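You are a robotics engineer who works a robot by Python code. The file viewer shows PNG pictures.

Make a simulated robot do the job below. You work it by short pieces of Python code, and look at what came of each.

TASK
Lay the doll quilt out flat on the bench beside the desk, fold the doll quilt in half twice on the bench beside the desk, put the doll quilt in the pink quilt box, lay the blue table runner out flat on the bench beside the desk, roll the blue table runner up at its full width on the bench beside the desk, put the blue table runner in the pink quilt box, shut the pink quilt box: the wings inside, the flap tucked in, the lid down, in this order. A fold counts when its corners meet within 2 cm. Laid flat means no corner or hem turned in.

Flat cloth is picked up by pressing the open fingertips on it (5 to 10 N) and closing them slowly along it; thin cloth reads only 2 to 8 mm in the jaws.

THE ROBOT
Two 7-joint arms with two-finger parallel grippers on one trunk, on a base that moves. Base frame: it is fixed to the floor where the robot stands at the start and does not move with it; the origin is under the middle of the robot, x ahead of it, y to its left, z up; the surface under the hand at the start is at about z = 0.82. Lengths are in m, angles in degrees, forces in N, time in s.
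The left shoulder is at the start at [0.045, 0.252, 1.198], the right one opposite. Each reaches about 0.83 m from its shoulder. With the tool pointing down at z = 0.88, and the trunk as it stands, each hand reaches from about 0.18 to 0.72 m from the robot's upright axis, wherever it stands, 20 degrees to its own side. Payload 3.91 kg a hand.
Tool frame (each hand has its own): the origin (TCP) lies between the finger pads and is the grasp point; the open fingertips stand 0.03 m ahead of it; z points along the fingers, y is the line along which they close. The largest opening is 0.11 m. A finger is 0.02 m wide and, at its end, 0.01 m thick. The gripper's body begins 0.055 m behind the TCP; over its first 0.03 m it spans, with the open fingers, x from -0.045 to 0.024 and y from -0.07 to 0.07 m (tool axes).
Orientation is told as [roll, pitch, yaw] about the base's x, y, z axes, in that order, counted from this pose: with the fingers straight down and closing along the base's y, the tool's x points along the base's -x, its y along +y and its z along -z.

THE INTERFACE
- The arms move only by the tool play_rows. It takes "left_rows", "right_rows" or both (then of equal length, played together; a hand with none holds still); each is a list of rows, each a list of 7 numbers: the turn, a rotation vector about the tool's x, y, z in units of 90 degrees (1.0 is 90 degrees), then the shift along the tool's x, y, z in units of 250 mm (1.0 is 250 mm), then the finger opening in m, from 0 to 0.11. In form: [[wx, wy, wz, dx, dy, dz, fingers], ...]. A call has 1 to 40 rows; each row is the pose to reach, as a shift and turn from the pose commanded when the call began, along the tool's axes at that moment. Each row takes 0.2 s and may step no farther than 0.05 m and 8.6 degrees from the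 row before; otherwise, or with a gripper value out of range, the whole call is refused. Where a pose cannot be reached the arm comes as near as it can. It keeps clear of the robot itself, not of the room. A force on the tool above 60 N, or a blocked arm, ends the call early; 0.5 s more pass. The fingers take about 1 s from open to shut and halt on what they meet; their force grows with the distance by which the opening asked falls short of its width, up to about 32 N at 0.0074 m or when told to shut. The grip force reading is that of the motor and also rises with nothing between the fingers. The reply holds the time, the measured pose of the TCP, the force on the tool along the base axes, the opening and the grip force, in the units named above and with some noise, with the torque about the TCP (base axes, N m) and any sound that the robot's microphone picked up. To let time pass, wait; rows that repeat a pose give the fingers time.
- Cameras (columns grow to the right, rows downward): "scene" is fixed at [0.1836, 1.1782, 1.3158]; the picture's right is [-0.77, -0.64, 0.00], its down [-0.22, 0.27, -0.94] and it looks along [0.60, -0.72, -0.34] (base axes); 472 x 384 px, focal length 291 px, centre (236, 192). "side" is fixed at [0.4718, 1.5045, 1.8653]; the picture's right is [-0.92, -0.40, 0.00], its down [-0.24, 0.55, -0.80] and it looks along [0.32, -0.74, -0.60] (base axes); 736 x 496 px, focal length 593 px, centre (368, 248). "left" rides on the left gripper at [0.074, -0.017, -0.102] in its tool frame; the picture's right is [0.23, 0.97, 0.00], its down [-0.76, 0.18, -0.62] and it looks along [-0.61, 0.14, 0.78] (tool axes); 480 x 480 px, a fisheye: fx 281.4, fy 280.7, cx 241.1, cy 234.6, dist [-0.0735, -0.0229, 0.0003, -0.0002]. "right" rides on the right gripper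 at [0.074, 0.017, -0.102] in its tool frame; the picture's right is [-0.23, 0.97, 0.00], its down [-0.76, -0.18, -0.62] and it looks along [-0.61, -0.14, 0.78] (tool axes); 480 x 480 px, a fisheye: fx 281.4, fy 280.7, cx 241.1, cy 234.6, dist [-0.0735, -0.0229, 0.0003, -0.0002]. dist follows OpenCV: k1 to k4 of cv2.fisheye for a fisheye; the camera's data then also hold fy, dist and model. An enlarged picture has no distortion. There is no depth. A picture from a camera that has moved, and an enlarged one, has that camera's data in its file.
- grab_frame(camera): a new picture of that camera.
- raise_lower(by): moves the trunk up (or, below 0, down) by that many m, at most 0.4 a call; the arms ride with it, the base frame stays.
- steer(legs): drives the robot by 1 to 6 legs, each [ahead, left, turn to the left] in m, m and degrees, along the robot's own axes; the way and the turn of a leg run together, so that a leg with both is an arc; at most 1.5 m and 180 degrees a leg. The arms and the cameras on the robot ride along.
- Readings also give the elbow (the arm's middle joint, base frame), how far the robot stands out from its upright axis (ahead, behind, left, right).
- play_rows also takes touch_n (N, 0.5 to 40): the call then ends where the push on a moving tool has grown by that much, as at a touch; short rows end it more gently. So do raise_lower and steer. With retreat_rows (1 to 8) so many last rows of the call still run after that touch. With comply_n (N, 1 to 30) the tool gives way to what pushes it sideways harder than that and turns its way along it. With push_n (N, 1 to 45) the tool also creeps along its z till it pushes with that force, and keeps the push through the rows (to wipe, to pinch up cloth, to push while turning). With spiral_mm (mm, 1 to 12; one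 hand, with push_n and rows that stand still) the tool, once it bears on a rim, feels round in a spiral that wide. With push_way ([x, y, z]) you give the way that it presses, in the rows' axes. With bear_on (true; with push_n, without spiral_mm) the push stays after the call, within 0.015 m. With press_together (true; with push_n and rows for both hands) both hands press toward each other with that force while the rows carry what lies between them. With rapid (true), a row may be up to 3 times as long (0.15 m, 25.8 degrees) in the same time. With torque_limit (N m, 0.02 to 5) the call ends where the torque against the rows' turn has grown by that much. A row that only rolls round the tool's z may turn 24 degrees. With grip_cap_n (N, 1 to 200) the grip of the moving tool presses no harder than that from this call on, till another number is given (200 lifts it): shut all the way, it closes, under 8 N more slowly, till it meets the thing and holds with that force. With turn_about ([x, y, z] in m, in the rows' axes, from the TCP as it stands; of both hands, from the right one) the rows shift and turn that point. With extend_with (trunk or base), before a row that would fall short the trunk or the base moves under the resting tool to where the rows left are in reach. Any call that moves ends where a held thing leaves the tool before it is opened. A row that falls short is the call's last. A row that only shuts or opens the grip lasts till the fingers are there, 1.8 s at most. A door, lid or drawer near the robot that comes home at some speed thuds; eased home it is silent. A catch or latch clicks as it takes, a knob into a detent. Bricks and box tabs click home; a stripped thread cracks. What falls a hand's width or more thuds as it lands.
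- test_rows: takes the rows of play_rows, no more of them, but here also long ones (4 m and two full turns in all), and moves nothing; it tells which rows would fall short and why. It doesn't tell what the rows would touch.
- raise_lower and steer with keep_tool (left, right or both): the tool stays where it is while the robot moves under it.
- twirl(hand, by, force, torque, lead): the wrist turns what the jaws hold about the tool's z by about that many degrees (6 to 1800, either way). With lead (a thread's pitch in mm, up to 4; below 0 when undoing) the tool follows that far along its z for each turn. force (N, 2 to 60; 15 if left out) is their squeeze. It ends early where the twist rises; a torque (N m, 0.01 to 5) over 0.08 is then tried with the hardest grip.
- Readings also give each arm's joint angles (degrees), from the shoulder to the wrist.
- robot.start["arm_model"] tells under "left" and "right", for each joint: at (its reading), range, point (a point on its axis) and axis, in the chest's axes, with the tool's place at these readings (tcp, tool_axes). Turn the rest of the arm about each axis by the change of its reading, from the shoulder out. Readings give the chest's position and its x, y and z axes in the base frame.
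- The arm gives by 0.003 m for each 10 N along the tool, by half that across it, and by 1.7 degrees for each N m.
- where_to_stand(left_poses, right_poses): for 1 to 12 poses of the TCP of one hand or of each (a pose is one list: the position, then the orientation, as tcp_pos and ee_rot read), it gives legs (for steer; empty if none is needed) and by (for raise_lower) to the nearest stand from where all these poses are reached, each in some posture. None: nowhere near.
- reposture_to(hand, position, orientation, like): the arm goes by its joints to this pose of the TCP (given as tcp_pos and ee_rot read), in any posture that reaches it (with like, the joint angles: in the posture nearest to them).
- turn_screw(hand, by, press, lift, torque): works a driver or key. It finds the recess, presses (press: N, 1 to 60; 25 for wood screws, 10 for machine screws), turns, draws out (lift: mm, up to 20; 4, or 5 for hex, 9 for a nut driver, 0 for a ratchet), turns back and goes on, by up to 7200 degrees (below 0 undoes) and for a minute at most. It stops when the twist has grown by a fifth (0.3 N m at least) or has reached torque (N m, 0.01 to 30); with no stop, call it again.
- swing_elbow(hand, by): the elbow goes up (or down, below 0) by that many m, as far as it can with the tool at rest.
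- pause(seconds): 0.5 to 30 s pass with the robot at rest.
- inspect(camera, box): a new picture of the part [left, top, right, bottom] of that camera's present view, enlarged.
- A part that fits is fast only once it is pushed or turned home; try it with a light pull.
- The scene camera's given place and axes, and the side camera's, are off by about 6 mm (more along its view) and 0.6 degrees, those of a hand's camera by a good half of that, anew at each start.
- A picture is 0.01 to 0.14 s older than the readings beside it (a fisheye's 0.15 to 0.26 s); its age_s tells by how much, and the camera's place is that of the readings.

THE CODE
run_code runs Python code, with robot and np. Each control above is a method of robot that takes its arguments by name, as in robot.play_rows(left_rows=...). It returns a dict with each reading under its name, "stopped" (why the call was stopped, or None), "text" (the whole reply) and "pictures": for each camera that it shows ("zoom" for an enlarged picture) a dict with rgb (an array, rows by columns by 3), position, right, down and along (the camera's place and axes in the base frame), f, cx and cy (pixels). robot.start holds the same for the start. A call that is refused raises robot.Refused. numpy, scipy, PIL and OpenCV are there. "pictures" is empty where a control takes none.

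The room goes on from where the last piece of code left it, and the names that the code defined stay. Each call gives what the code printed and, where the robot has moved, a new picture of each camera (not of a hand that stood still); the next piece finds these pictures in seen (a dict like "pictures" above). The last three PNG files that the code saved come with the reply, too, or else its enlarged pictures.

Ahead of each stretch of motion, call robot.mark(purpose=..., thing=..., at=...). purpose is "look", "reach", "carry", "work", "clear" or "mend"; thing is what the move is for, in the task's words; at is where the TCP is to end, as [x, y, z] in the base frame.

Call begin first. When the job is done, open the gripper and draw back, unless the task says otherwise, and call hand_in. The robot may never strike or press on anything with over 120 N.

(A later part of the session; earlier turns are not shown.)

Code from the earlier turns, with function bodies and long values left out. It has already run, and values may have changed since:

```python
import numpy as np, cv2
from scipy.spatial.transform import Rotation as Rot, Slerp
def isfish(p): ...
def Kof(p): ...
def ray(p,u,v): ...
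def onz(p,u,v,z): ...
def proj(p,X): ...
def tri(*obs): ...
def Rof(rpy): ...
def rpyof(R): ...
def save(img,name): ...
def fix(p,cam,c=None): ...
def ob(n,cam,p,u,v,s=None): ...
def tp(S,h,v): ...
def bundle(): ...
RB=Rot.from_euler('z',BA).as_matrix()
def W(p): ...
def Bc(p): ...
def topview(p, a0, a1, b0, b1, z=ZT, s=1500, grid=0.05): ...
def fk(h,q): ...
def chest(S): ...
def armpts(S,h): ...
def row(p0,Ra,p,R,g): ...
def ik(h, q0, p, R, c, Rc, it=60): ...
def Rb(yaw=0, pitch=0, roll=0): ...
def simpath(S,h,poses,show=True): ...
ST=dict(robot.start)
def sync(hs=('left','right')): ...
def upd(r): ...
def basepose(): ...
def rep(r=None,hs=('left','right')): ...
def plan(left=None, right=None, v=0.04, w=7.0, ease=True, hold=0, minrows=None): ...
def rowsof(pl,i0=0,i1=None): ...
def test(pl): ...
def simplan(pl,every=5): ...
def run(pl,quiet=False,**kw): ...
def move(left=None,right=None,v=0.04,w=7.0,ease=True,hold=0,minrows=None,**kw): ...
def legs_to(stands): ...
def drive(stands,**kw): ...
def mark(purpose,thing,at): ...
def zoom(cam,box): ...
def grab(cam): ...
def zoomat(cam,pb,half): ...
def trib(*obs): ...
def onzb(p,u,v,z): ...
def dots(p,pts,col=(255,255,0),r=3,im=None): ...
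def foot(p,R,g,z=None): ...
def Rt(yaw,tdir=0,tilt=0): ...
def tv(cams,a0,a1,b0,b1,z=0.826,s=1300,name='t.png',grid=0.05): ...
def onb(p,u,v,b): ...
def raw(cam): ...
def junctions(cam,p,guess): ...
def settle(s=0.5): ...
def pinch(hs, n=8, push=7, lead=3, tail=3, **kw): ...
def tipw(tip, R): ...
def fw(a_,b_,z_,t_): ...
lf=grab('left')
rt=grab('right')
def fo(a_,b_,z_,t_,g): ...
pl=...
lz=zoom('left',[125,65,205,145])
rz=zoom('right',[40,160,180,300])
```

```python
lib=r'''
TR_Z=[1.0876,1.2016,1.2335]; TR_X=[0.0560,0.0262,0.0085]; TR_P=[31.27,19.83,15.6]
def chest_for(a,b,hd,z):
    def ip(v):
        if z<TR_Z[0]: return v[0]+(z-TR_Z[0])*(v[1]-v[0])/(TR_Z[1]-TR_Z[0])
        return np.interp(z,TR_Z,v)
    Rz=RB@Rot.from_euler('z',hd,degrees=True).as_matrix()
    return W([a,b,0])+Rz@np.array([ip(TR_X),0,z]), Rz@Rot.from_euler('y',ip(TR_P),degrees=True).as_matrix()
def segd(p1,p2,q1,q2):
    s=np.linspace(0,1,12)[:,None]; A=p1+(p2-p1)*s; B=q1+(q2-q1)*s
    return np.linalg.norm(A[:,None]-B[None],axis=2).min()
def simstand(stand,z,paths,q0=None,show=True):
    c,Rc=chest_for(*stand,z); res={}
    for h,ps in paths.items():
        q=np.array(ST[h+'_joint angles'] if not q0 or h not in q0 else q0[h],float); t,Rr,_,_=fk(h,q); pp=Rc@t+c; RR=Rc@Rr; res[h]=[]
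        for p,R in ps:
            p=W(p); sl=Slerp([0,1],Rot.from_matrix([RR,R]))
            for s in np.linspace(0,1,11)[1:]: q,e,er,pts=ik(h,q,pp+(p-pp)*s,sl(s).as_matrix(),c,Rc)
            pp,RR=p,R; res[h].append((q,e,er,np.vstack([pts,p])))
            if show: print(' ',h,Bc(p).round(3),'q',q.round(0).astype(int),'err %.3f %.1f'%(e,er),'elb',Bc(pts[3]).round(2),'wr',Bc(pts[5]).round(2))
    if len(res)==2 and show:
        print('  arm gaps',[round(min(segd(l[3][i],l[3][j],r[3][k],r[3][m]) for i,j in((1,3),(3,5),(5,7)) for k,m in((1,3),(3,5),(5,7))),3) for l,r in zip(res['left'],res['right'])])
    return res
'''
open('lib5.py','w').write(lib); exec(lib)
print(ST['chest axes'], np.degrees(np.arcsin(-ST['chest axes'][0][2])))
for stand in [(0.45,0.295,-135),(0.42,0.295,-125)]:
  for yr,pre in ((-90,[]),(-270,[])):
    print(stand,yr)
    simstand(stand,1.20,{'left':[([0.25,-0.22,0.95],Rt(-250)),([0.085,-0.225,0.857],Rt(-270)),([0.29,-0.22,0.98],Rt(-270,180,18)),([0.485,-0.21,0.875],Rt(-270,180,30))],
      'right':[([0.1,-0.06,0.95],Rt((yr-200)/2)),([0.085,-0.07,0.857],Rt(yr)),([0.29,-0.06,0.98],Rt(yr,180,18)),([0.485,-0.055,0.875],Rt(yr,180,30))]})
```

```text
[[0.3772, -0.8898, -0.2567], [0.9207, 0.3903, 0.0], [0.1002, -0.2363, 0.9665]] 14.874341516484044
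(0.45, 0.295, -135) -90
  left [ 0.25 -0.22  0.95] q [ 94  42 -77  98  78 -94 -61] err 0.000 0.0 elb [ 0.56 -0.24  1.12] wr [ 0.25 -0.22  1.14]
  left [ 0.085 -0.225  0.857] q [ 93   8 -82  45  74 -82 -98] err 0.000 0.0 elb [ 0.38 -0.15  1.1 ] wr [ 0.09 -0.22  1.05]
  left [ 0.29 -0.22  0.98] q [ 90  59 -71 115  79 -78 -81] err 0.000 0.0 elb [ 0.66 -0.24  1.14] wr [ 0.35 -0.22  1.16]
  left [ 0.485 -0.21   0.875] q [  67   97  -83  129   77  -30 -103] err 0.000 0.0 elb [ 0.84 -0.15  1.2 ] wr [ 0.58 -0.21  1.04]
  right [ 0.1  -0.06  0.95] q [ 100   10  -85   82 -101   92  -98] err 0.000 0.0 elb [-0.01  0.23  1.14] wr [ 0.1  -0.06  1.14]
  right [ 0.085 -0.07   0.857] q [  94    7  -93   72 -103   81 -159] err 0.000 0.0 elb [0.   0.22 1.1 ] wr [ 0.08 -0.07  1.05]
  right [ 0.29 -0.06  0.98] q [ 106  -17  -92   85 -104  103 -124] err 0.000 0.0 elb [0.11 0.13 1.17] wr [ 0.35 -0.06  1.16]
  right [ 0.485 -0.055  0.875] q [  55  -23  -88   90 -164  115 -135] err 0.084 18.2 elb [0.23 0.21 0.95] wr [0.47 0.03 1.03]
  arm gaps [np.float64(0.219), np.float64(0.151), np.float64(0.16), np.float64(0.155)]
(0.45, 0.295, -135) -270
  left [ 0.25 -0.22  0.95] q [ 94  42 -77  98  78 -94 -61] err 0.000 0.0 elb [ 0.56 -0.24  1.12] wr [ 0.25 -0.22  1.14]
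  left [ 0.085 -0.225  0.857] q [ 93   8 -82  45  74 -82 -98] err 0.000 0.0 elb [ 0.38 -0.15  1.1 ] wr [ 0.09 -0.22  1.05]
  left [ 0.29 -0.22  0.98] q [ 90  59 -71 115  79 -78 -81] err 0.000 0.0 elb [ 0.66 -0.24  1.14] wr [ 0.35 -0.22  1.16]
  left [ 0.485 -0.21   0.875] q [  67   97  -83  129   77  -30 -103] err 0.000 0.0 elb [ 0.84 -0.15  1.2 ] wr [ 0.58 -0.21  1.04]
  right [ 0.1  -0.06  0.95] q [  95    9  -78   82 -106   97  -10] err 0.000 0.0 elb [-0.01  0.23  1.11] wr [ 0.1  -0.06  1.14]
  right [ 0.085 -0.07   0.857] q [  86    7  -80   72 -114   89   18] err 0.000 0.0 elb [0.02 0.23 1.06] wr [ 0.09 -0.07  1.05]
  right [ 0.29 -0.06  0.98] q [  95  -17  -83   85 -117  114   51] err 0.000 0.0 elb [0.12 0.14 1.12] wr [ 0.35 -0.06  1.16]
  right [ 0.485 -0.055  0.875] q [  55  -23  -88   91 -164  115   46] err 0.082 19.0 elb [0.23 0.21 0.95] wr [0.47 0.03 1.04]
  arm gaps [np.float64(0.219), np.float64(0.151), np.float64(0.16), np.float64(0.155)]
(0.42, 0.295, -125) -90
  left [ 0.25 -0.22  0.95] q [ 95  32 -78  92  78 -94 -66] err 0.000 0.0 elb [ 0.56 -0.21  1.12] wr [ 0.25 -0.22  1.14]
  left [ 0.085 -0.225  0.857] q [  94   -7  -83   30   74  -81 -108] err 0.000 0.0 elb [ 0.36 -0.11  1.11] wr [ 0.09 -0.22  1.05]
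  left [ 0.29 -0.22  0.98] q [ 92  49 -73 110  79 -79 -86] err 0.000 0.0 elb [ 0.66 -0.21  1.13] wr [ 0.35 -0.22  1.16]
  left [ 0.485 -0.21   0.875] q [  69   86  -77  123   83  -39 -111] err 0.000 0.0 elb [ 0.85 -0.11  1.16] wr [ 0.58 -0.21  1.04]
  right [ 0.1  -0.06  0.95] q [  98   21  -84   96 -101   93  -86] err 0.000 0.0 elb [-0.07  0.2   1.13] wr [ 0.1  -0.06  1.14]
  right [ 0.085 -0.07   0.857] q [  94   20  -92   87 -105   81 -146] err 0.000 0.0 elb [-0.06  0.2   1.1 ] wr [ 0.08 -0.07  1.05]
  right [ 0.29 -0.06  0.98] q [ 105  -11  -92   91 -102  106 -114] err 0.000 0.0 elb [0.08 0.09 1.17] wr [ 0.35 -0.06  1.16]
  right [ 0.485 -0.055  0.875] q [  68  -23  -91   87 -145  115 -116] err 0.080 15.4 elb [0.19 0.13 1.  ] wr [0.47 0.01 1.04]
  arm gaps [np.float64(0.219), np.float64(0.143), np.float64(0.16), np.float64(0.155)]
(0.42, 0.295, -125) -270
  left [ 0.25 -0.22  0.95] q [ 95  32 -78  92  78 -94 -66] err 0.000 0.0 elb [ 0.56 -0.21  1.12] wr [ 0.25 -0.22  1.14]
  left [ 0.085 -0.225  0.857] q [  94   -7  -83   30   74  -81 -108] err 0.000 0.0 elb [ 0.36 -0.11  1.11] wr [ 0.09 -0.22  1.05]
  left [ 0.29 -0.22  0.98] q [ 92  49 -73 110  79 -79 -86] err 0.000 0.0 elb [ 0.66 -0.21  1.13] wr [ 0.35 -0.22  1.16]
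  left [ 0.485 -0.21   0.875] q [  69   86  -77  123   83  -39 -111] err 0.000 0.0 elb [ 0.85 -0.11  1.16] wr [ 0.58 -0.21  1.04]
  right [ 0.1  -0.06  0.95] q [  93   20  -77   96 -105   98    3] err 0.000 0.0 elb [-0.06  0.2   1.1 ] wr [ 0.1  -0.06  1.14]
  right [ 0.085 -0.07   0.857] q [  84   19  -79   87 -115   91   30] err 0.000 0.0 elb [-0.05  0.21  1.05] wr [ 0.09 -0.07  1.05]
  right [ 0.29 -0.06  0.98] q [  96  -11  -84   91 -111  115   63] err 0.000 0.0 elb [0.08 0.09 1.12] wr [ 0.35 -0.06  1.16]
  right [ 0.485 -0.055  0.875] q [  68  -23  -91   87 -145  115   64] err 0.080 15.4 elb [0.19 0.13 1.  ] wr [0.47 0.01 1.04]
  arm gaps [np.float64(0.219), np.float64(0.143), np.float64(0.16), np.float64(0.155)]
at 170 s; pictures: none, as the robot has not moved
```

```python
TR_P[2]=14.9
for hd,aend in [(-105,0.55),(-110,0.56),(-110,0.60)]:
  for yr in (-90,-270):
    print('----',hd,aend,yr)
    r1=simstand((0.30,0.298,hd),1.20,{'left':[([0.25,-0.22,0.95],Rt(-250)),([0.085,-0.225,0.857],Rt(-270)),([0.17,-0.22,0.975],Rt(-270,180,10))],
      'right':[([0.1,-0.06,0.95],Rt((yr-200)/2)),([0.085,-0.07,0.857],Rt(yr)),([0.17,-0.065,0.975],Rt(yr,180,10))]})
    simstand((aend,0.298,hd),1.20,{'left':[([0.485,-0.21,0.875],Rt(-270,180,30))],'right':[([0.485,-0.055,0.875],Rt(yr,180,30))]},q0={h:r1[h][-1][0] for h in r1})
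```

```text
---- -105 0.55 -90
  left [ 0.25 -0.22  0.95] q [ 97  22 -81  89  78 -94 -80] err 0.000 0.0 elb [ 0.55 -0.14  1.13] wr [ 0.25 -0.22  1.14]
  left [ 0.085 -0.225  0.857] q [  93  -14  -86   37   74  -81 -114] err 0.000 0.0 elb [ 0.35 -0.08  1.1 ] wr [ 0.09 -0.22  1.05]
  left [ 0.17  -0.22   0.975] q [  98   14  -78   81   79  -87 -100] err 0.000 0.0 elb [ 0.5  -0.14  1.13] wr [ 0.2  -0.22  1.16]
  right [ 0.1  -0.06  0.95] q [  95   32  -83  117 -102   95  -56] err 0.000 0.0 elb [-0.17  0.08  1.12] wr [ 0.1  -0.06  1.14]
  right [ 0.085 -0.07   0.857] q [  91   32  -93  110 -110   83 -116] err 0.000 0.0 elb [-0.18  0.09  1.09] wr [ 0.08 -0.07  1.05]
  right [ 0.17  -0.065  0.975] q [ 103   15  -88  110  -98  102 -100] err 0.000 0.0 elb [-0.09  0.02  1.15] wr [ 0.2  -0.06  1.16]
  arm gaps [np.float64(0.219), np.float64(0.136), np.float64(0.15)]
  left [ 0.485 -0.21   0.875] q [  80   33  -75   96   74  -61 -108] err 0.000 0.0 elb [ 0.87 -0.1   1.05] wr [ 0.58 -0.21  1.04]
  right [ 0.485 -0.055  0.875] q [  97   -8 -104   90 -106  108  -94] err 0.000 0.0 elb [ 0.28 -0.    1.11] wr [ 0.58 -0.05  1.04]
  arm gaps [np.float64(0.145)]
---- -105 0.55 -270
  left [ 0.25 -0.22  0.95] q [ 97  22 -81  89  78 -94 -80] err 0.000 0.0 elb [ 0.55 -0.14  1.13] wr [ 0.25 -0.22  1.14]
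  left [ 0.085 -0.225  0.857] q [  93  -14  -86   37   74  -81 -114] err 0.000 0.0 elb [ 0.35 -0.08  1.1 ] wr [ 0.09 -0.22  1.05]
  left [ 0.17  -0.22   0.975] q [  98   14  -78   81   79  -87 -100] err 0.000 0.0 elb [ 0.5  -0.14  1.13] wr [ 0.2  -0.22  1.16]
  right [ 0.1  -0.06  0.95] q [  88   31  -75  117 -105  101   32] err 0.000 0.0 elb [-0.17  0.08  1.09] wr [ 0.1  -0.06  1.14]
  right [ 0.085 -0.07   0.857] q [  77   31  -77  110 -117   94   59] err 0.000 0.0 elb [-0.16  0.11  1.04] wr [ 0.09 -0.07  1.05]
  right [ 0.17  -0.065  0.975] q [  90   13  -76  110 -108  115   77] err 0.000 0.0 elb [-0.08  0.03  1.09] wr [ 0.2  -0.07  1.16]
  arm gaps [np.float64(0.219), np.float64(0.136), np.float64(0.15)]
  left [ 0.485 -0.21   0.875] q [  80   33  -75   96   74  -61 -108] err 0.000 0.0 elb [ 0.87 -0.1   1.05] wr [ 0.58 -0.21  1.04]
  right [ 0.485 -0.055  0.875] q [  90   -6  -98   90 -114  115   83] err 0.000 0.0 elb [0.28 0.01 1.08] wr [ 0.58 -0.06  1.04]
  arm gaps [np.float64(0.145)]
---- -110 0.56 -90
  left [ 0.25 -0.22  0.95] q [ 96  30 -80  95  78 -94 -76] err 0.000 0.0 elb [ 0.55 -0.16  1.12] wr [ 0.25 -0.22  1.14]
  left [ 0.085 -0.225  0.857] q [  92   -3  -86   50   73  -83 -107] err 0.000 0.0 elb [ 0.37 -0.11  1.09] wr [ 0.09 -0.22  1.05]
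  left [ 0.17  -0.22   0.975] q [ 97  22 -77  88  79 -87 -96] err 0.000 0.0 elb [ 0.5  -0.16  1.13] wr [ 0.2  -0.22  1.16]
  right [ 0.1  -0.06  0.95] q [  96   26  -83  112 -102   95  -60] err 0.000 0.0 elb [-0.17  0.1   1.12] wr [ 0.1  -0.06  1.14]
  right [ 0.085 -0.07   0.857] q [  92   26  -94  105 -109   83 -119] err 0.000 0.0 elb [-0.17  0.1   1.09] wr [ 0.08 -0.07  1.05]
  right [ 0.17  -0.065  0.975] q [ 104    9  -89  105  -99  101 -104] err 0.000 0.0 elb [-0.09  0.04  1.16] wr [ 0.2  -0.07  1.16]
  arm gaps [np.float64(0.219), np.float64(0.144), np.float64(0.152)]
  left [ 0.485 -0.21   0.875] q [  79   39  -75  100   72  -60 -104] err 0.000 0.0 elb [ 0.88 -0.12  1.06] wr [ 0.58 -0.21  1.04]
  right [ 0.485 -0.055  0.875] q [  97  -11 -105   87 -107  107  -98] err 0.000 0.0 elb [0.29 0.02 1.11] wr [ 0.58 -0.05  1.04]
  arm gaps [np.float64(0.149)]
---- -110 0.56 -270
  left [ 0.25 -0.22  0.95] q [ 96  30 -80  95  78 -94 -76] err 0.000 0.0 elb [ 0.55 -0.16  1.12] wr [ 0.25 -0.22  1.14]
  left [ 0.085 -0.225  0.857] q [  92   -3  -86   50   73  -83 -107] err 0.000 0.0 elb [ 0.37 -0.11  1.09] wr [ 0.09 -0.22  1.05]
  left [ 0.17  -0.22   0.975] q [ 97  22 -77  88  79 -87 -96] err 0.000 0.0 elb [ 0.5  -0.16  1.13] wr [ 0.2  -0.22  1.16]
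  right [ 0.1  -0.06  0.95] q [  89   24  -76  112 -106  101   29] err 0.000 0.0 elb [-0.16  0.1   1.09] wr [ 0.1  -0.06  1.14]
  right [ 0.085 -0.07   0.857] q [  79   25  -78  105 -118   95   55] err 0.000 0.0 elb [-0.15  0.13  1.04] wr [ 0.09 -0.07  1.05]
  right [ 0.17  -0.065  0.975] q [  90    7  -76  105 -109  115   72] err 0.000 0.0 elb [-0.07  0.05  1.09] wr [ 0.2  -0.07  1.16]
  arm gaps [np.float64(0.219), np.float64(0.144), np.float64(0.152)]
  left [ 0.485 -0.21   0.875] q [  79   39  -75  100   72  -60 -104] err 0.000 0.0 elb [ 0.88 -0.12  1.06] wr [ 0.58 -0.21  1.04]
  right [ 0.485 -0.055  0.875] q [  89  -10  -97   87 -116  115   78] err 0.000 0.0 elb [0.29 0.03 1.07] wr [ 0.58 -0.06  1.04]
  arm gaps [np.float64(0.149)]
---- -110 0.6 -90
  left [ 0.25 -0.22  0.95] q [ 96  30 -80  95  78 -94 -76] err 0.000 0.0 elb [ 0.55 -0.16  1.12] wr [ 0.25 -0.22  1.14]
  left [ 0.085 -0.225  0.857] q [  92   -3  -86   50   73  -83 -107] err 0.000 0.0 elb [ 0.37 -0.11  1.09] wr [ 0.09 -0.22  1.05]
  left [ 0.17  -0.22   0.975] q [ 97  22 -77  88  79 -87 -96] err 0.000 0.0 elb [ 0.5  -0.16  1.13] wr [ 0.2  -0.22  1.16]
  right [ 0.1  -0.06  0.95] q [  96   26  -83  112 -102   95  -60] err 0.000 0.0 elb [-0.17  0.1   1.12] wr [ 0.1  -0.06  1.14]
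  right [ 0.085 -0.07   0.857] q [  92   26  -94  105 -109   83 -119] err 0.000 0.0 elb [-0.17  0.1   1.09] wr [ 0.08 -0.07  1.05]
  right [ 0.17  -0.065  0.975] q [ 104    9  -89  105  -99  101 -104] err 0.000 0.0 elb [-0.09  0.04  1.16] wr [ 0.2  -0.07  1.16]
  arm gaps [np.float64(0.219), np.float64(0.144), np.float64(0.152)]
  left [ 0.485 -0.21   0.875] q [  80   33  -75   96   71  -60 -102] err 0.000 0.0 elb [ 0.88 -0.13  1.05] wr [ 0.58 -0.21  1.04]
  right [ 0.485 -0.055  0.875] q [  98   -5 -105   93 -108  106  -99] err 0.000 0.0 elb [0.29 0.02 1.12] wr [ 0.58 -0.05  1.04]
  arm gaps [np.float64(0.15)]
---- -110 0.6 -270
  left [ 0.25 -0.22  0.95] q [ 96  30 -80  95  78 -94 -76] err 0.000 0.0 elb [ 0.55 -0.16  1.12] wr [ 0.25 -0.22  1.14]
  left [ 0.085 -0.225  0.857] q [  92   -3  -86   50   73  -83 -107] err 0.000 0.0 elb [ 0.37 -0.11  1.09] wr [ 0.09 -0.22  1.05]
  left [ 0.17  -0.22   0.975] q [ 97  22 -77  88  79 -87 -96] err 0.000 0.0 elb [ 0.5  -0.16  1.13] wr [ 0.2  -0.22  1.16]
  right [ 0.1  -0.06  0.95] q [  89   24  -76  112 -106  101   29] err 0.000 0.0 elb [-0.16  0.1   1.09] wr [ 0.1  -0.06  1.14]
  right [ 0.085 -0.07   0.857] q [  79   25  -78  105 -118   95   55] err 0.000 0.0 elb [-0.15  0.13  1.04] wr [ 0.09 -0.07  1.05]
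  right [ 0.17  -0.065  0.975] q [  90    7  -76  105 -109  115   72] err 0.000 0.0 elb [-0.07  0.05  1.09] wr [ 0.2  -0.07  1.16]
  arm gaps [np.float64(0.219), np.float64(0.144), np.float64(0.152)]
  left [ 0.485 -0.21   0.875] q [  80   33  -75   96   71  -60 -102] err 0.000 0.0 elb [ 0.88 -0.13  1.05] wr [ 0.58 -0.21  1.04]
  right [ 0.485 -0.055  0.875] q [  89   -3  -97   93 -117  115   77] err 0.000 0.0 elb [0.29 0.04 1.07] wr [ 0.58 -0.06  1.04]
  arm gaps [np.float64(0.15)]
at 170 s; pictures: none, as the robot has not moved
```

```python
mark('reach','doll quilt',[0.085,-0.07,0.858])
r=move(right=[([0.071,-0.123,0.885],Rt(-175),0.01),([0.075,-0.075,0.925],Rt(-90,-90,6),0.05)],v=0.025,w=8,quiet=True)
r=drive([(0.30,0.298,-110)],keep_tool='right')
mark('reach','doll quilt',[0.085,-0.225,0.858])
pl=plan(left=[([0.25,-0.235,0.96],Rt(-240),0.05),([0.085,-0.24,0.925],Rt(-270),0.05)],v=0.035,w=8)
if test(pl): r=run(pl)
tv(['left','right'],0.0,0.2,-0.3,0.0,z=0.832,s=2500,grid=0.02)
```

```text
legs [[0.0053, -0.005, -20.04]]
  >> stops so far 1
t 177.1 base [   0.299    0.295 -109.858] chest [0.3725, 0.6612, 1.2331] out [0.477, 0.28, 0.553, 0.444]
  left p [ 0.349  -0.1703  0.9611] z [-0.08  0.02 -1.  ] y [-0.34 -0.94  0.01] F [-0.2 -0.6 -0.1] w 0.049 gf 0.0 elb [ 0.67 -0.11  1.14] q [ 83  49 -77 114  77 -88 -27]
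  right p [ 0.0767 -0.0748  0.9239] z [-0.01 -0.1  -0.99] y [ 1.   -0.01 -0.01] F [ 0.9 -0.4 -0.1] w 0.0503 gf 0.2 elb [-0.17  0.12  1.15] q [  90   29  -92  108 -111   83 -119]
   wall 3s
12 rows: every row is in reach
  >> left joints allow a turn about the tool's z of [60.0, -290.0]
  >> stops so far 1
t 179.9 base [   0.299    0.296 -109.858] chest [0.3726, 0.6609, 1.2334] out [0.666, 0.28, 0.313, 0.445]
  left p [ 0.0838 -0.2392  0.9254] z [ 0. -0. -1.] y [-1.  0. -0.] F [ 0.5  0.2 -0.4] w 0.049 gf 0.1 elb [ 0.35 -0.1   1.16] q [  91   -7  -84   40   76  -84 -113]
   (12 rows, wall 2s)
at 180 s; pictures: scene, right, left, side, t.png
```

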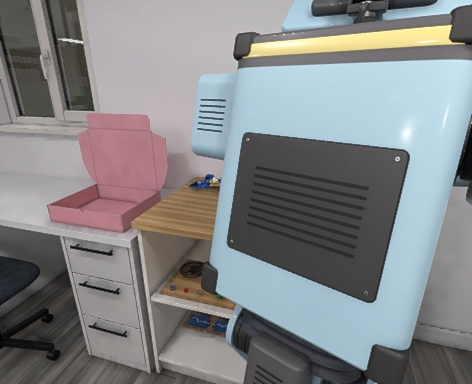

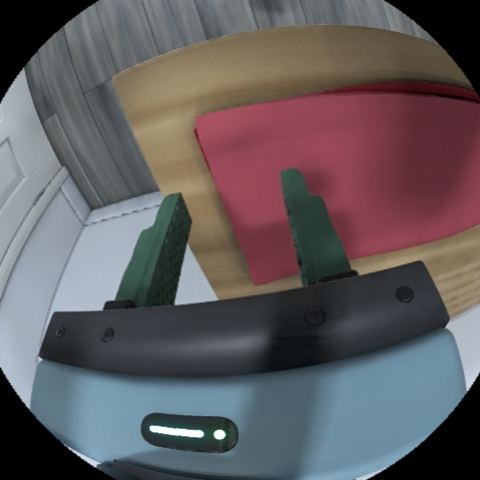

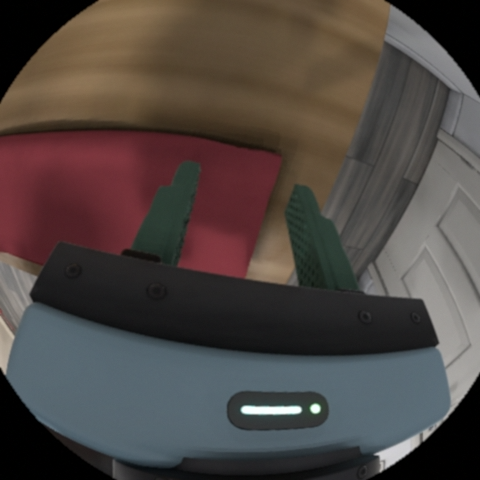

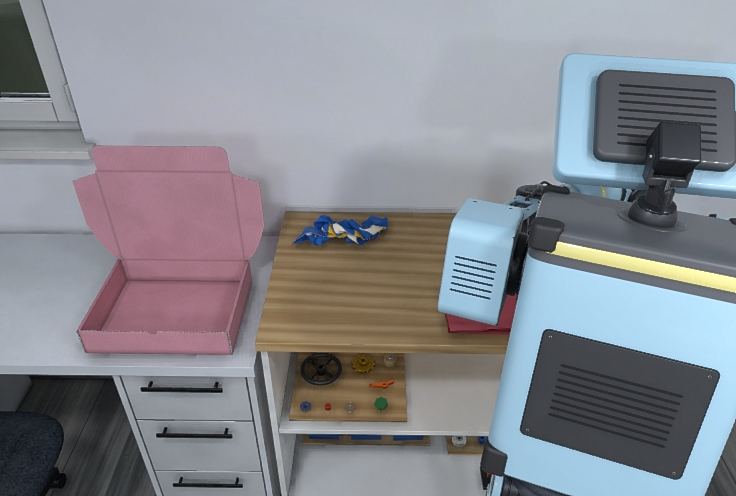

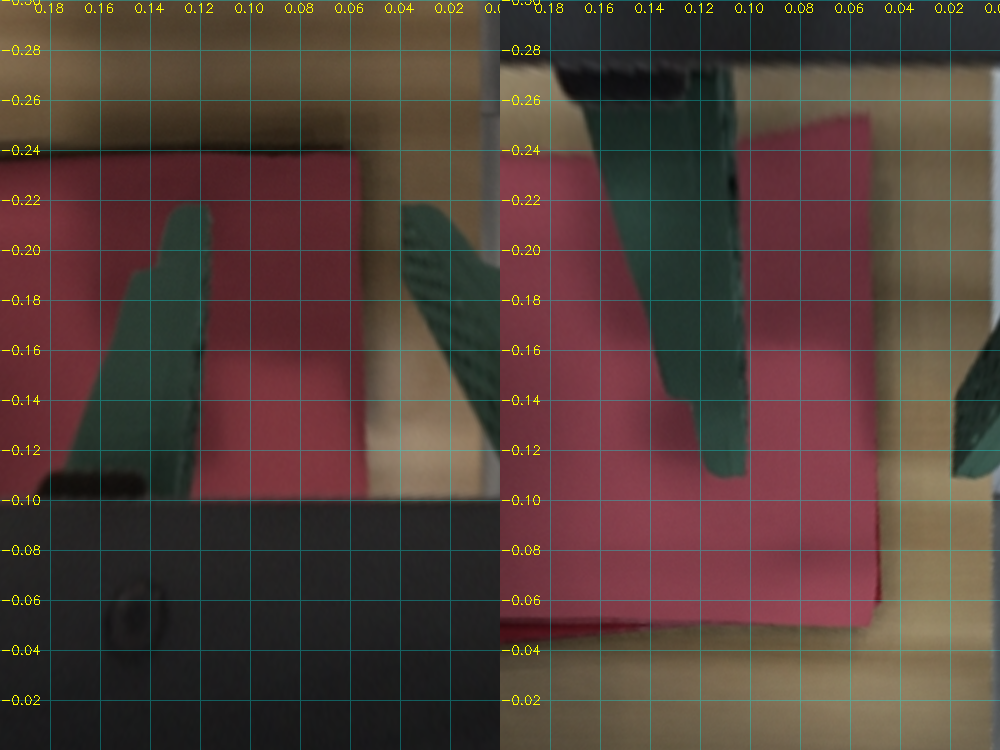

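```python
RR_=Rt(-90,-90,4); RL_=Rt(-270)
pl=plan(left=[(tipw([0.087,-0.223,0.852],RL_),RL_,0.044),(tipw([0.087,-0.223,0.833],RL_),RL_,0.044)],right=[(tipw([0.083,-0.075,0.852],RR_),RR_,0.044),(tipw([0.083,-0.075,0.833],RR_),RR_,0.044)],v=[0.02,0.008])
if test(pl):
    r=run(pl,quiet=True)
    r=pinch(['left','right'],n=7,push=8,lead=4,tail=2)
save(np.hstack([zoom('left',[140,80,360,300])['rgb'],zoom('right',[120,80,340,300])['rgb']]),'u.png')
```

```text
7 rows: every row is in reach
  >> left joints allow a turn about the tool's z of [60.0, -290.0]
  >> right joints allow a turn about the tool's z of [330.0, -50.0]
  >> stops so far 1
t 190.4 base [   0.299    0.296 -109.858] chest [0.3719, 0.6633, 1.2348] out [0.651, 0.28, 0.314, 0.433]
  left p [ 0.0847 -0.2228  0.8561] z [-0.01  0.   -1.  ] y [-1.    0.01  0.01] F [-0.5  1.1  8.4] w 0.008 gf 9.4 elb [ 0.35 -0.07  1.12] q [  84   -8  -85   37   72  -78 -114]
  right p [ 0.0823 -0.073   0.8559] z [ 0.01 -0.07 -1.  ] y [1.   0.   0.01] F [ 0.6 -0.5  8.6] w 0.0065 gf 7.1 elb [-0.16  0.12  1.11] q [  84   26  -95  101 -115   77 -122]
wall 29
at 190 s; pictures: scene, right, left, side, u.png
```

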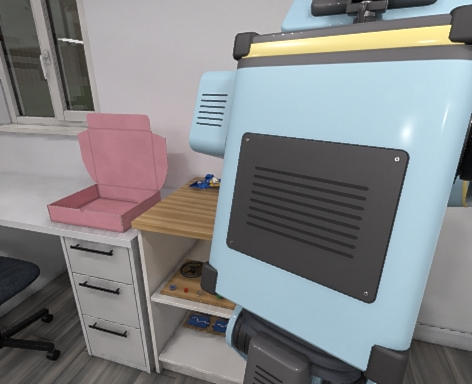

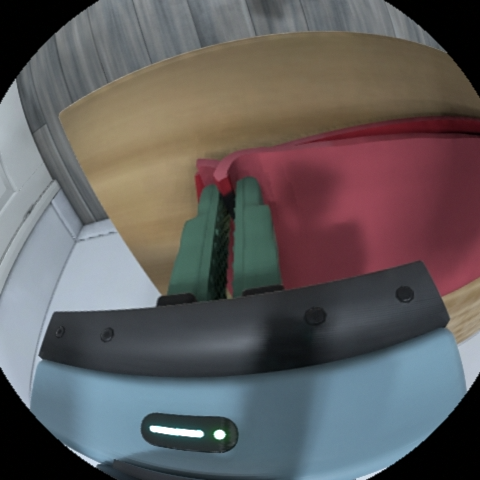

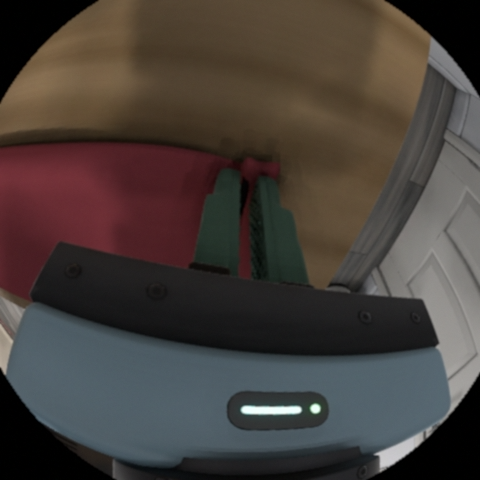

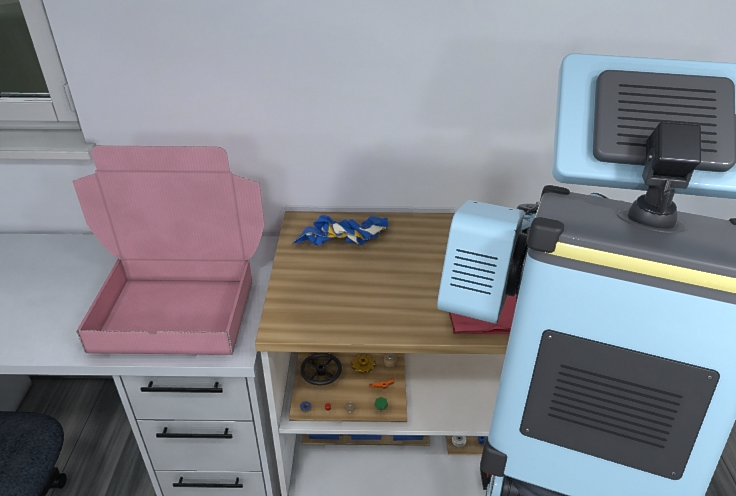

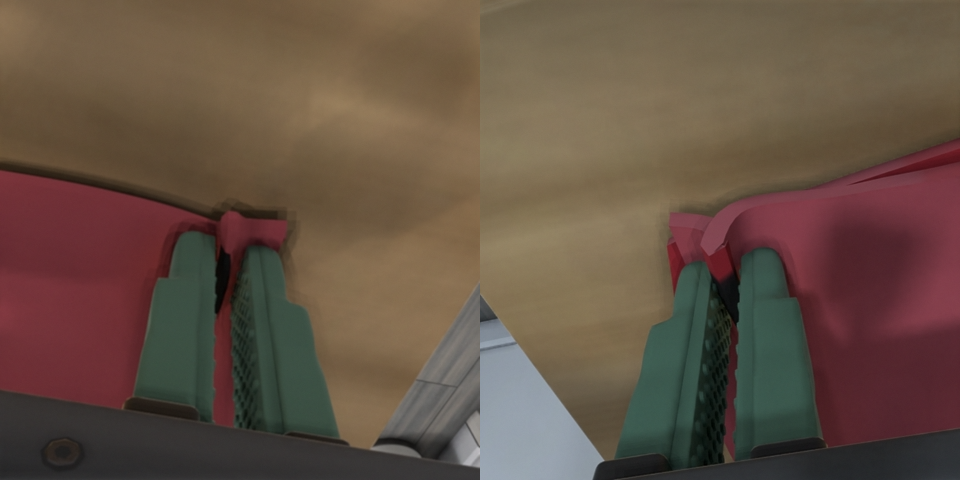

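```python
def Rf(h,t_):
    base=Rt(-270) if h=='left' else Rt(-90,-90,4)
    return RB@Rot.from_rotvec(np.array([0,1,0])*np.radians(t_)).as_matrix()@RB.T@base
print((RB.T@Rf('left',30))[:,2])
def f2(h,a_,b_,z_,t_,g=0):
    R=Rf(h,t_); return (tipw([a_,b_,z_],R),R,g)
mark('work','doll quilt',[0.47,-0.06,0.875])
pl=plan(left=[f2('left',0.089,-0.223,0.85,0),f2('left',0.165,-0.219,0.95,10)],right=[f2('right',0.087,-0.075,0.85,0),f2('right',0.163,-0.071,0.95,10)],v=0.02)
if test(pl): r=run(pl)
save(np.hstack([zoom('left',[100,60,400,360])['rgb'],zoom('right',[100,40,400,340])['rgb']]),'u.png')
```

```text
[-0.5   -0.    -0.866]
10 rows: every row is in reach
  >> left joints allow a turn about the tool's z of [70.0, -290.0]
  >> right joints allow a turn about the tool's z of [280.0, -60.0]
  >> stops so far 1
t 192.9 base [   0.299    0.296 -109.858] chest [0.3712, 0.6615, 1.2335] out [0.611, 0.28, 0.411, 0.331]
  left p [ 0.1723 -0.2174  0.9772] z [-0.17 -0.   -0.99] y [-0.99 -0.01  0.17] F [ 0.3  0.1 -0.2] w 0.0066 gf 5.5 elb [ 0.5  -0.14  1.15] q [ 89  20 -78  83  76 -85 -99]
  right p [ 0.1673 -0.0708  0.9756] z [-0.18 -0.07 -0.98] y [ 0.98 -0.   -0.18] F [ 0.5  0.1 -0.8] w 0.0058 gf 5.9 elb [-0.08  0.06  1.17] q [  95   10  -92  104 -106   98 -107]
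   (10 rows, wall 12s)
at 193 s; pictures: scene, right, left, side, u.png
```

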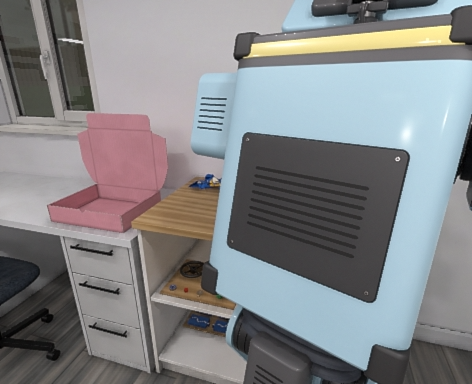

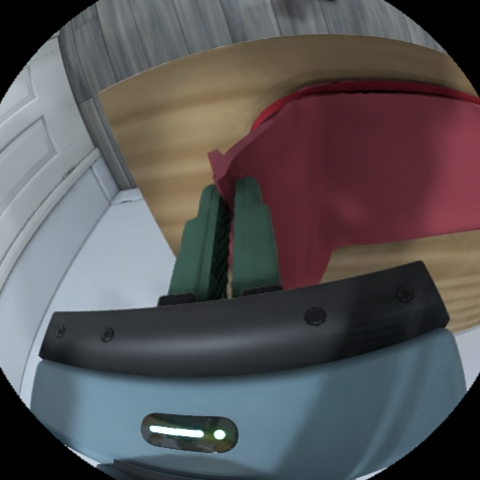

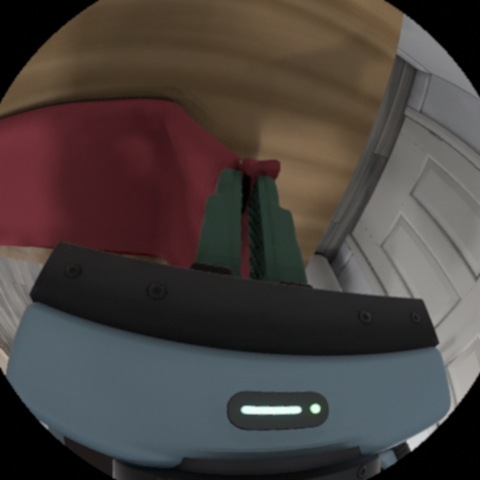

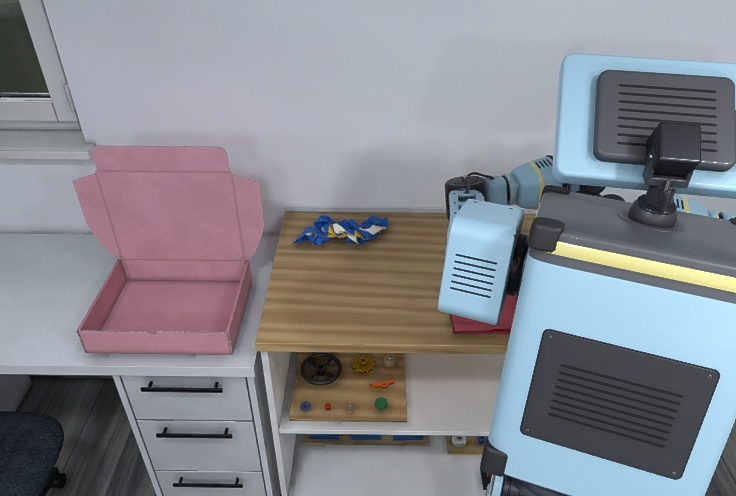

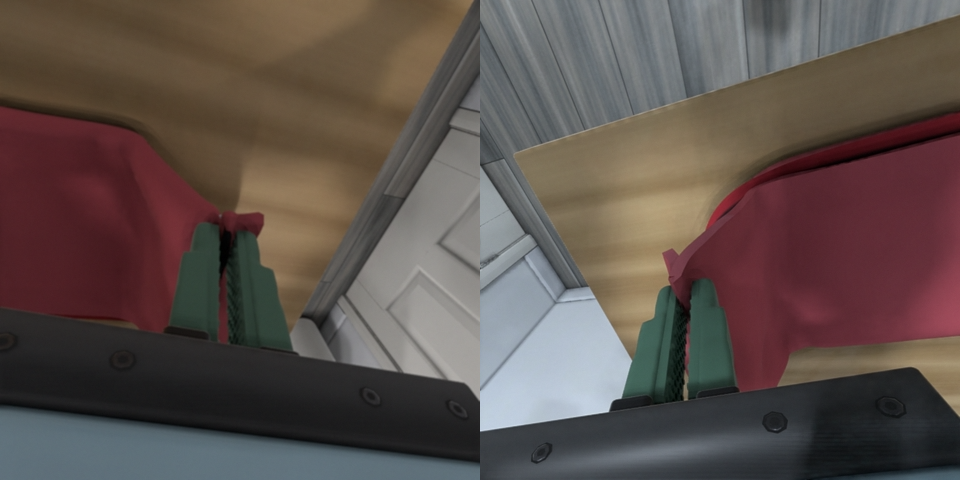

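```python
a_,b_,hd=basepose()
r=drive([(a_+0.215,b_+0.004,hd)])
tv(['left','right'],0.3,0.58,-0.28,0.0,z=0.832,s=2500,grid=0.02)
```

```text
legs [[-0.0768, 0.2009, 0.0]]
  >> stops so far 1
t 195.8 base [   0.514    0.298 -109.758] chest [0.566, 0.7467, 1.2329] out [0.611, 0.28, 0.411, 0.331]
  left p [ 0.3864 -0.2147  0.9764] z [-0.17 -0.   -0.99] y [-0.99 -0.01  0.17] F [-0.6  0.8 -0.4] w 0.0066 gf 5.7 elb [ 0.72 -0.14  1.15] q [ 89  20 -78  83  76 -85 -99]
  right p [ 0.3815 -0.0675  0.9751] z [-0.18 -0.07 -0.98] y [ 0.98  0.   -0.18] F [-0.5  0.2 -0.9] w 0.0058 gf 5.1 elb [0.13 0.06 1.17] q [  95   10  -92  103 -106   98 -107]
   wall 13s
at 196 s; pictures: scene, right, left, side, t.png
```

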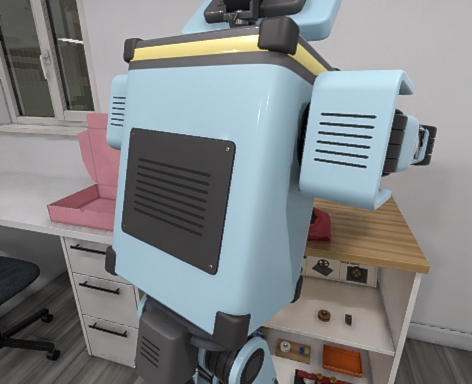

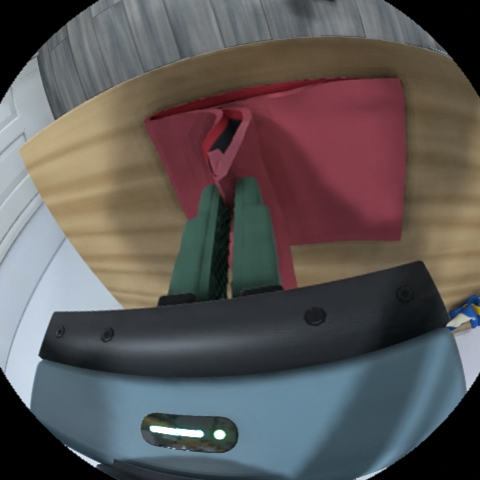

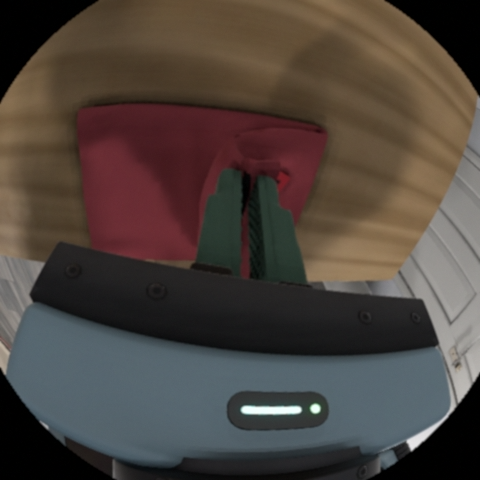

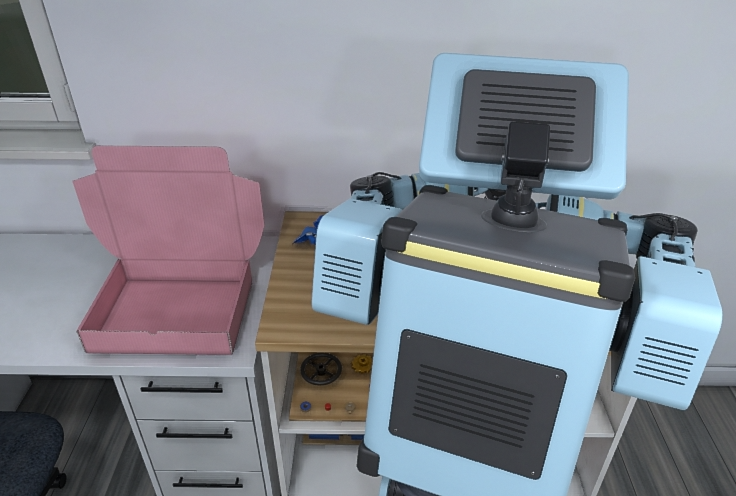

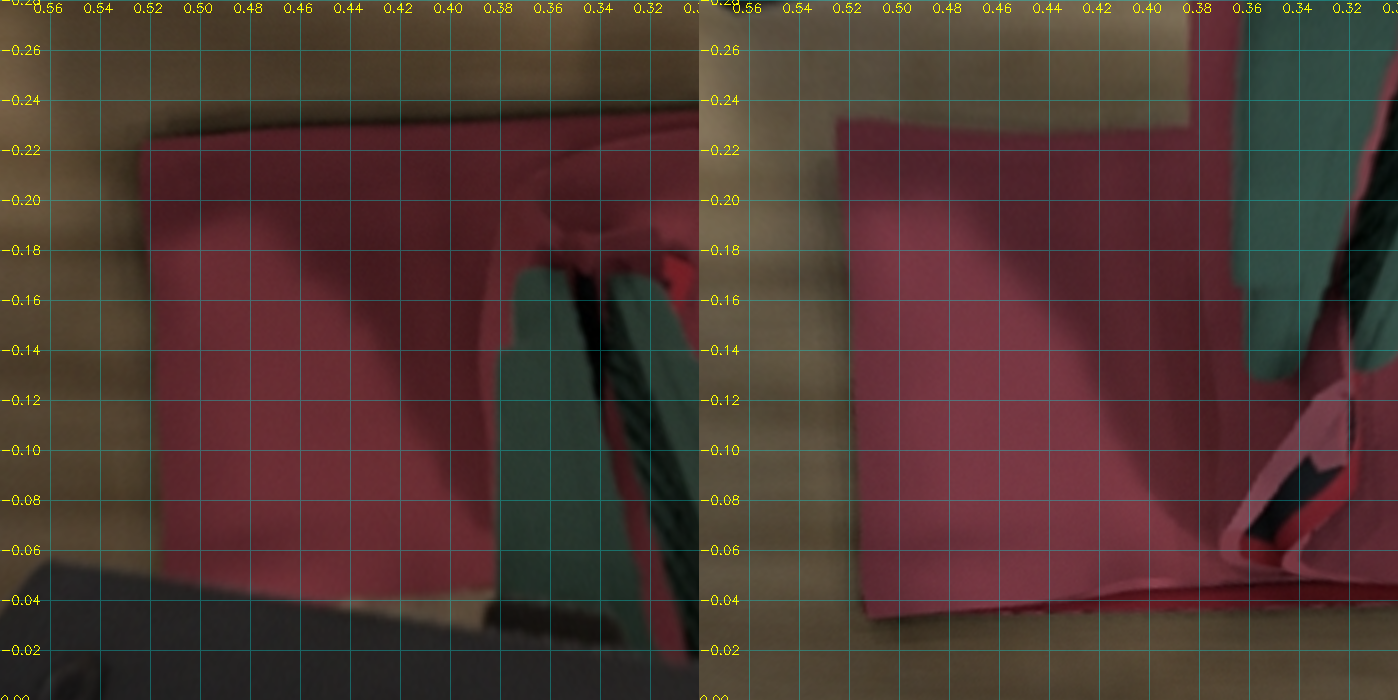

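```python
mark('work','doll quilt',[0.463,-0.055,0.882])
pl=plan(left=[f2('left',0.428,-0.208,0.918,24),f2('left',0.455,-0.204,0.876,33),f2('left',0.458,-0.204,0.857,33)],right=[f2('right',0.42,-0.06,0.918,24),f2('right',0.445,-0.055,0.876,33),f2('right',0.448,-0.055,0.857,33)],v=[0.016,0.014,0.009])
if test(pl): r=run(pl)
save(np.hstack([zoom('left',[80,40,400,360])['rgb'],zoom('right',[80,40,400,360])['rgb']]),'u.png')
```

```text
12 rows: every row is in reach
  >> left joints allow a turn about the tool's z of [60.0, -310.0]
  >> right joints allow a turn about the tool's z of [270.0, -10.0]
  >> stops so far 1
t 198.8 base [   0.515    0.298 -109.758] chest [0.5684, 0.7479, 1.2334] out [0.557, 0.28, 0.534, 0.321]
  left p [ 0.4747 -0.2039  0.8818] z [-0.54  0.   -0.84] y [-0.84  0.    0.54] F [0.3 0.6 0.5] w 0.0063 gf 4.6 elb [ 0.86 -0.09  1.08] q [  68   43  -72   99   74  -55 -112]
  right p [ 0.4665 -0.0534  0.8836] z [-0.54 -0.07 -0.84] y [ 0.84  0.   -0.54] F [-0.4 -0.6  0.6] w 0.0057 gf 4.2 elb [0.29 0.03 1.15] q [  92  -18 -111   79 -109  103 -100]
   (12 rows, wall 14s)
at 199 s; pictures: scene, right, left, side, u.png
```

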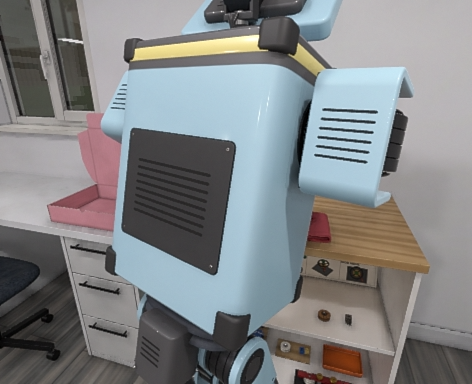

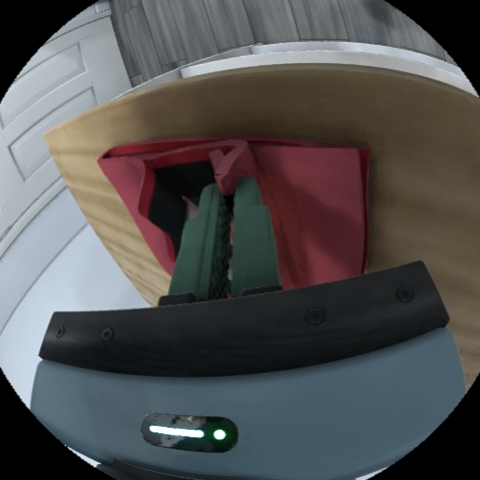

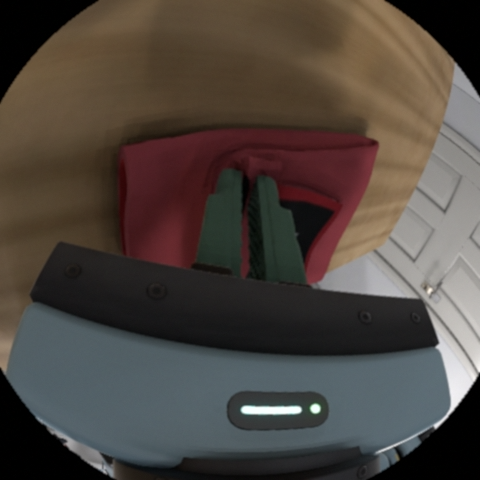

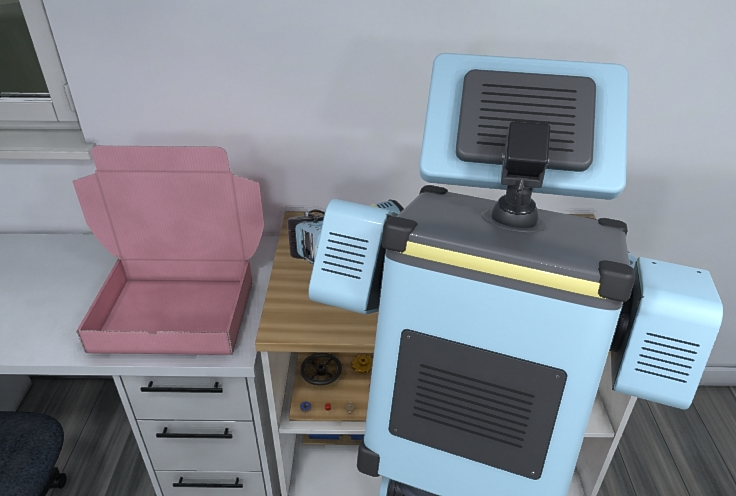

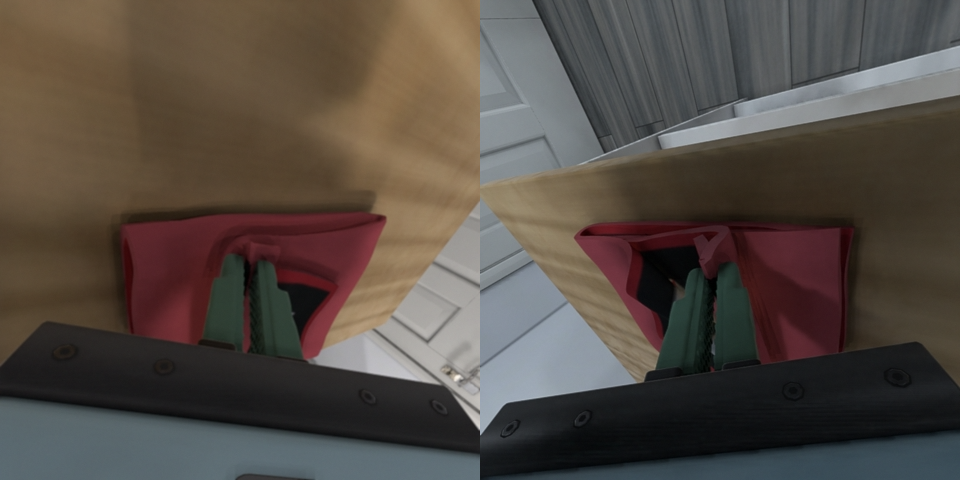

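```python
rz=zoom('right',[90,110,290,310]); lz=zoom('left',[190,110,390,310]); cz=zoom('scene',[295,200,345,250])
save(np.hstack([cv2.resize(rz['rgb'],None,fx=1.5,fy=1.5,interpolation=cv2.INTER_CUBIC),cv2.resize(lz['rgb'],None,fx=1.5,fy=1.5,interpolation=cv2.INTER_CUBIC)]),'u.png')
tv(['left','right'],0.24,0.56,-0.26,0.0,z=0.845,s=2300,grid=0.02)
```

```text
at 199 s; pictures: u.png, t.png
```

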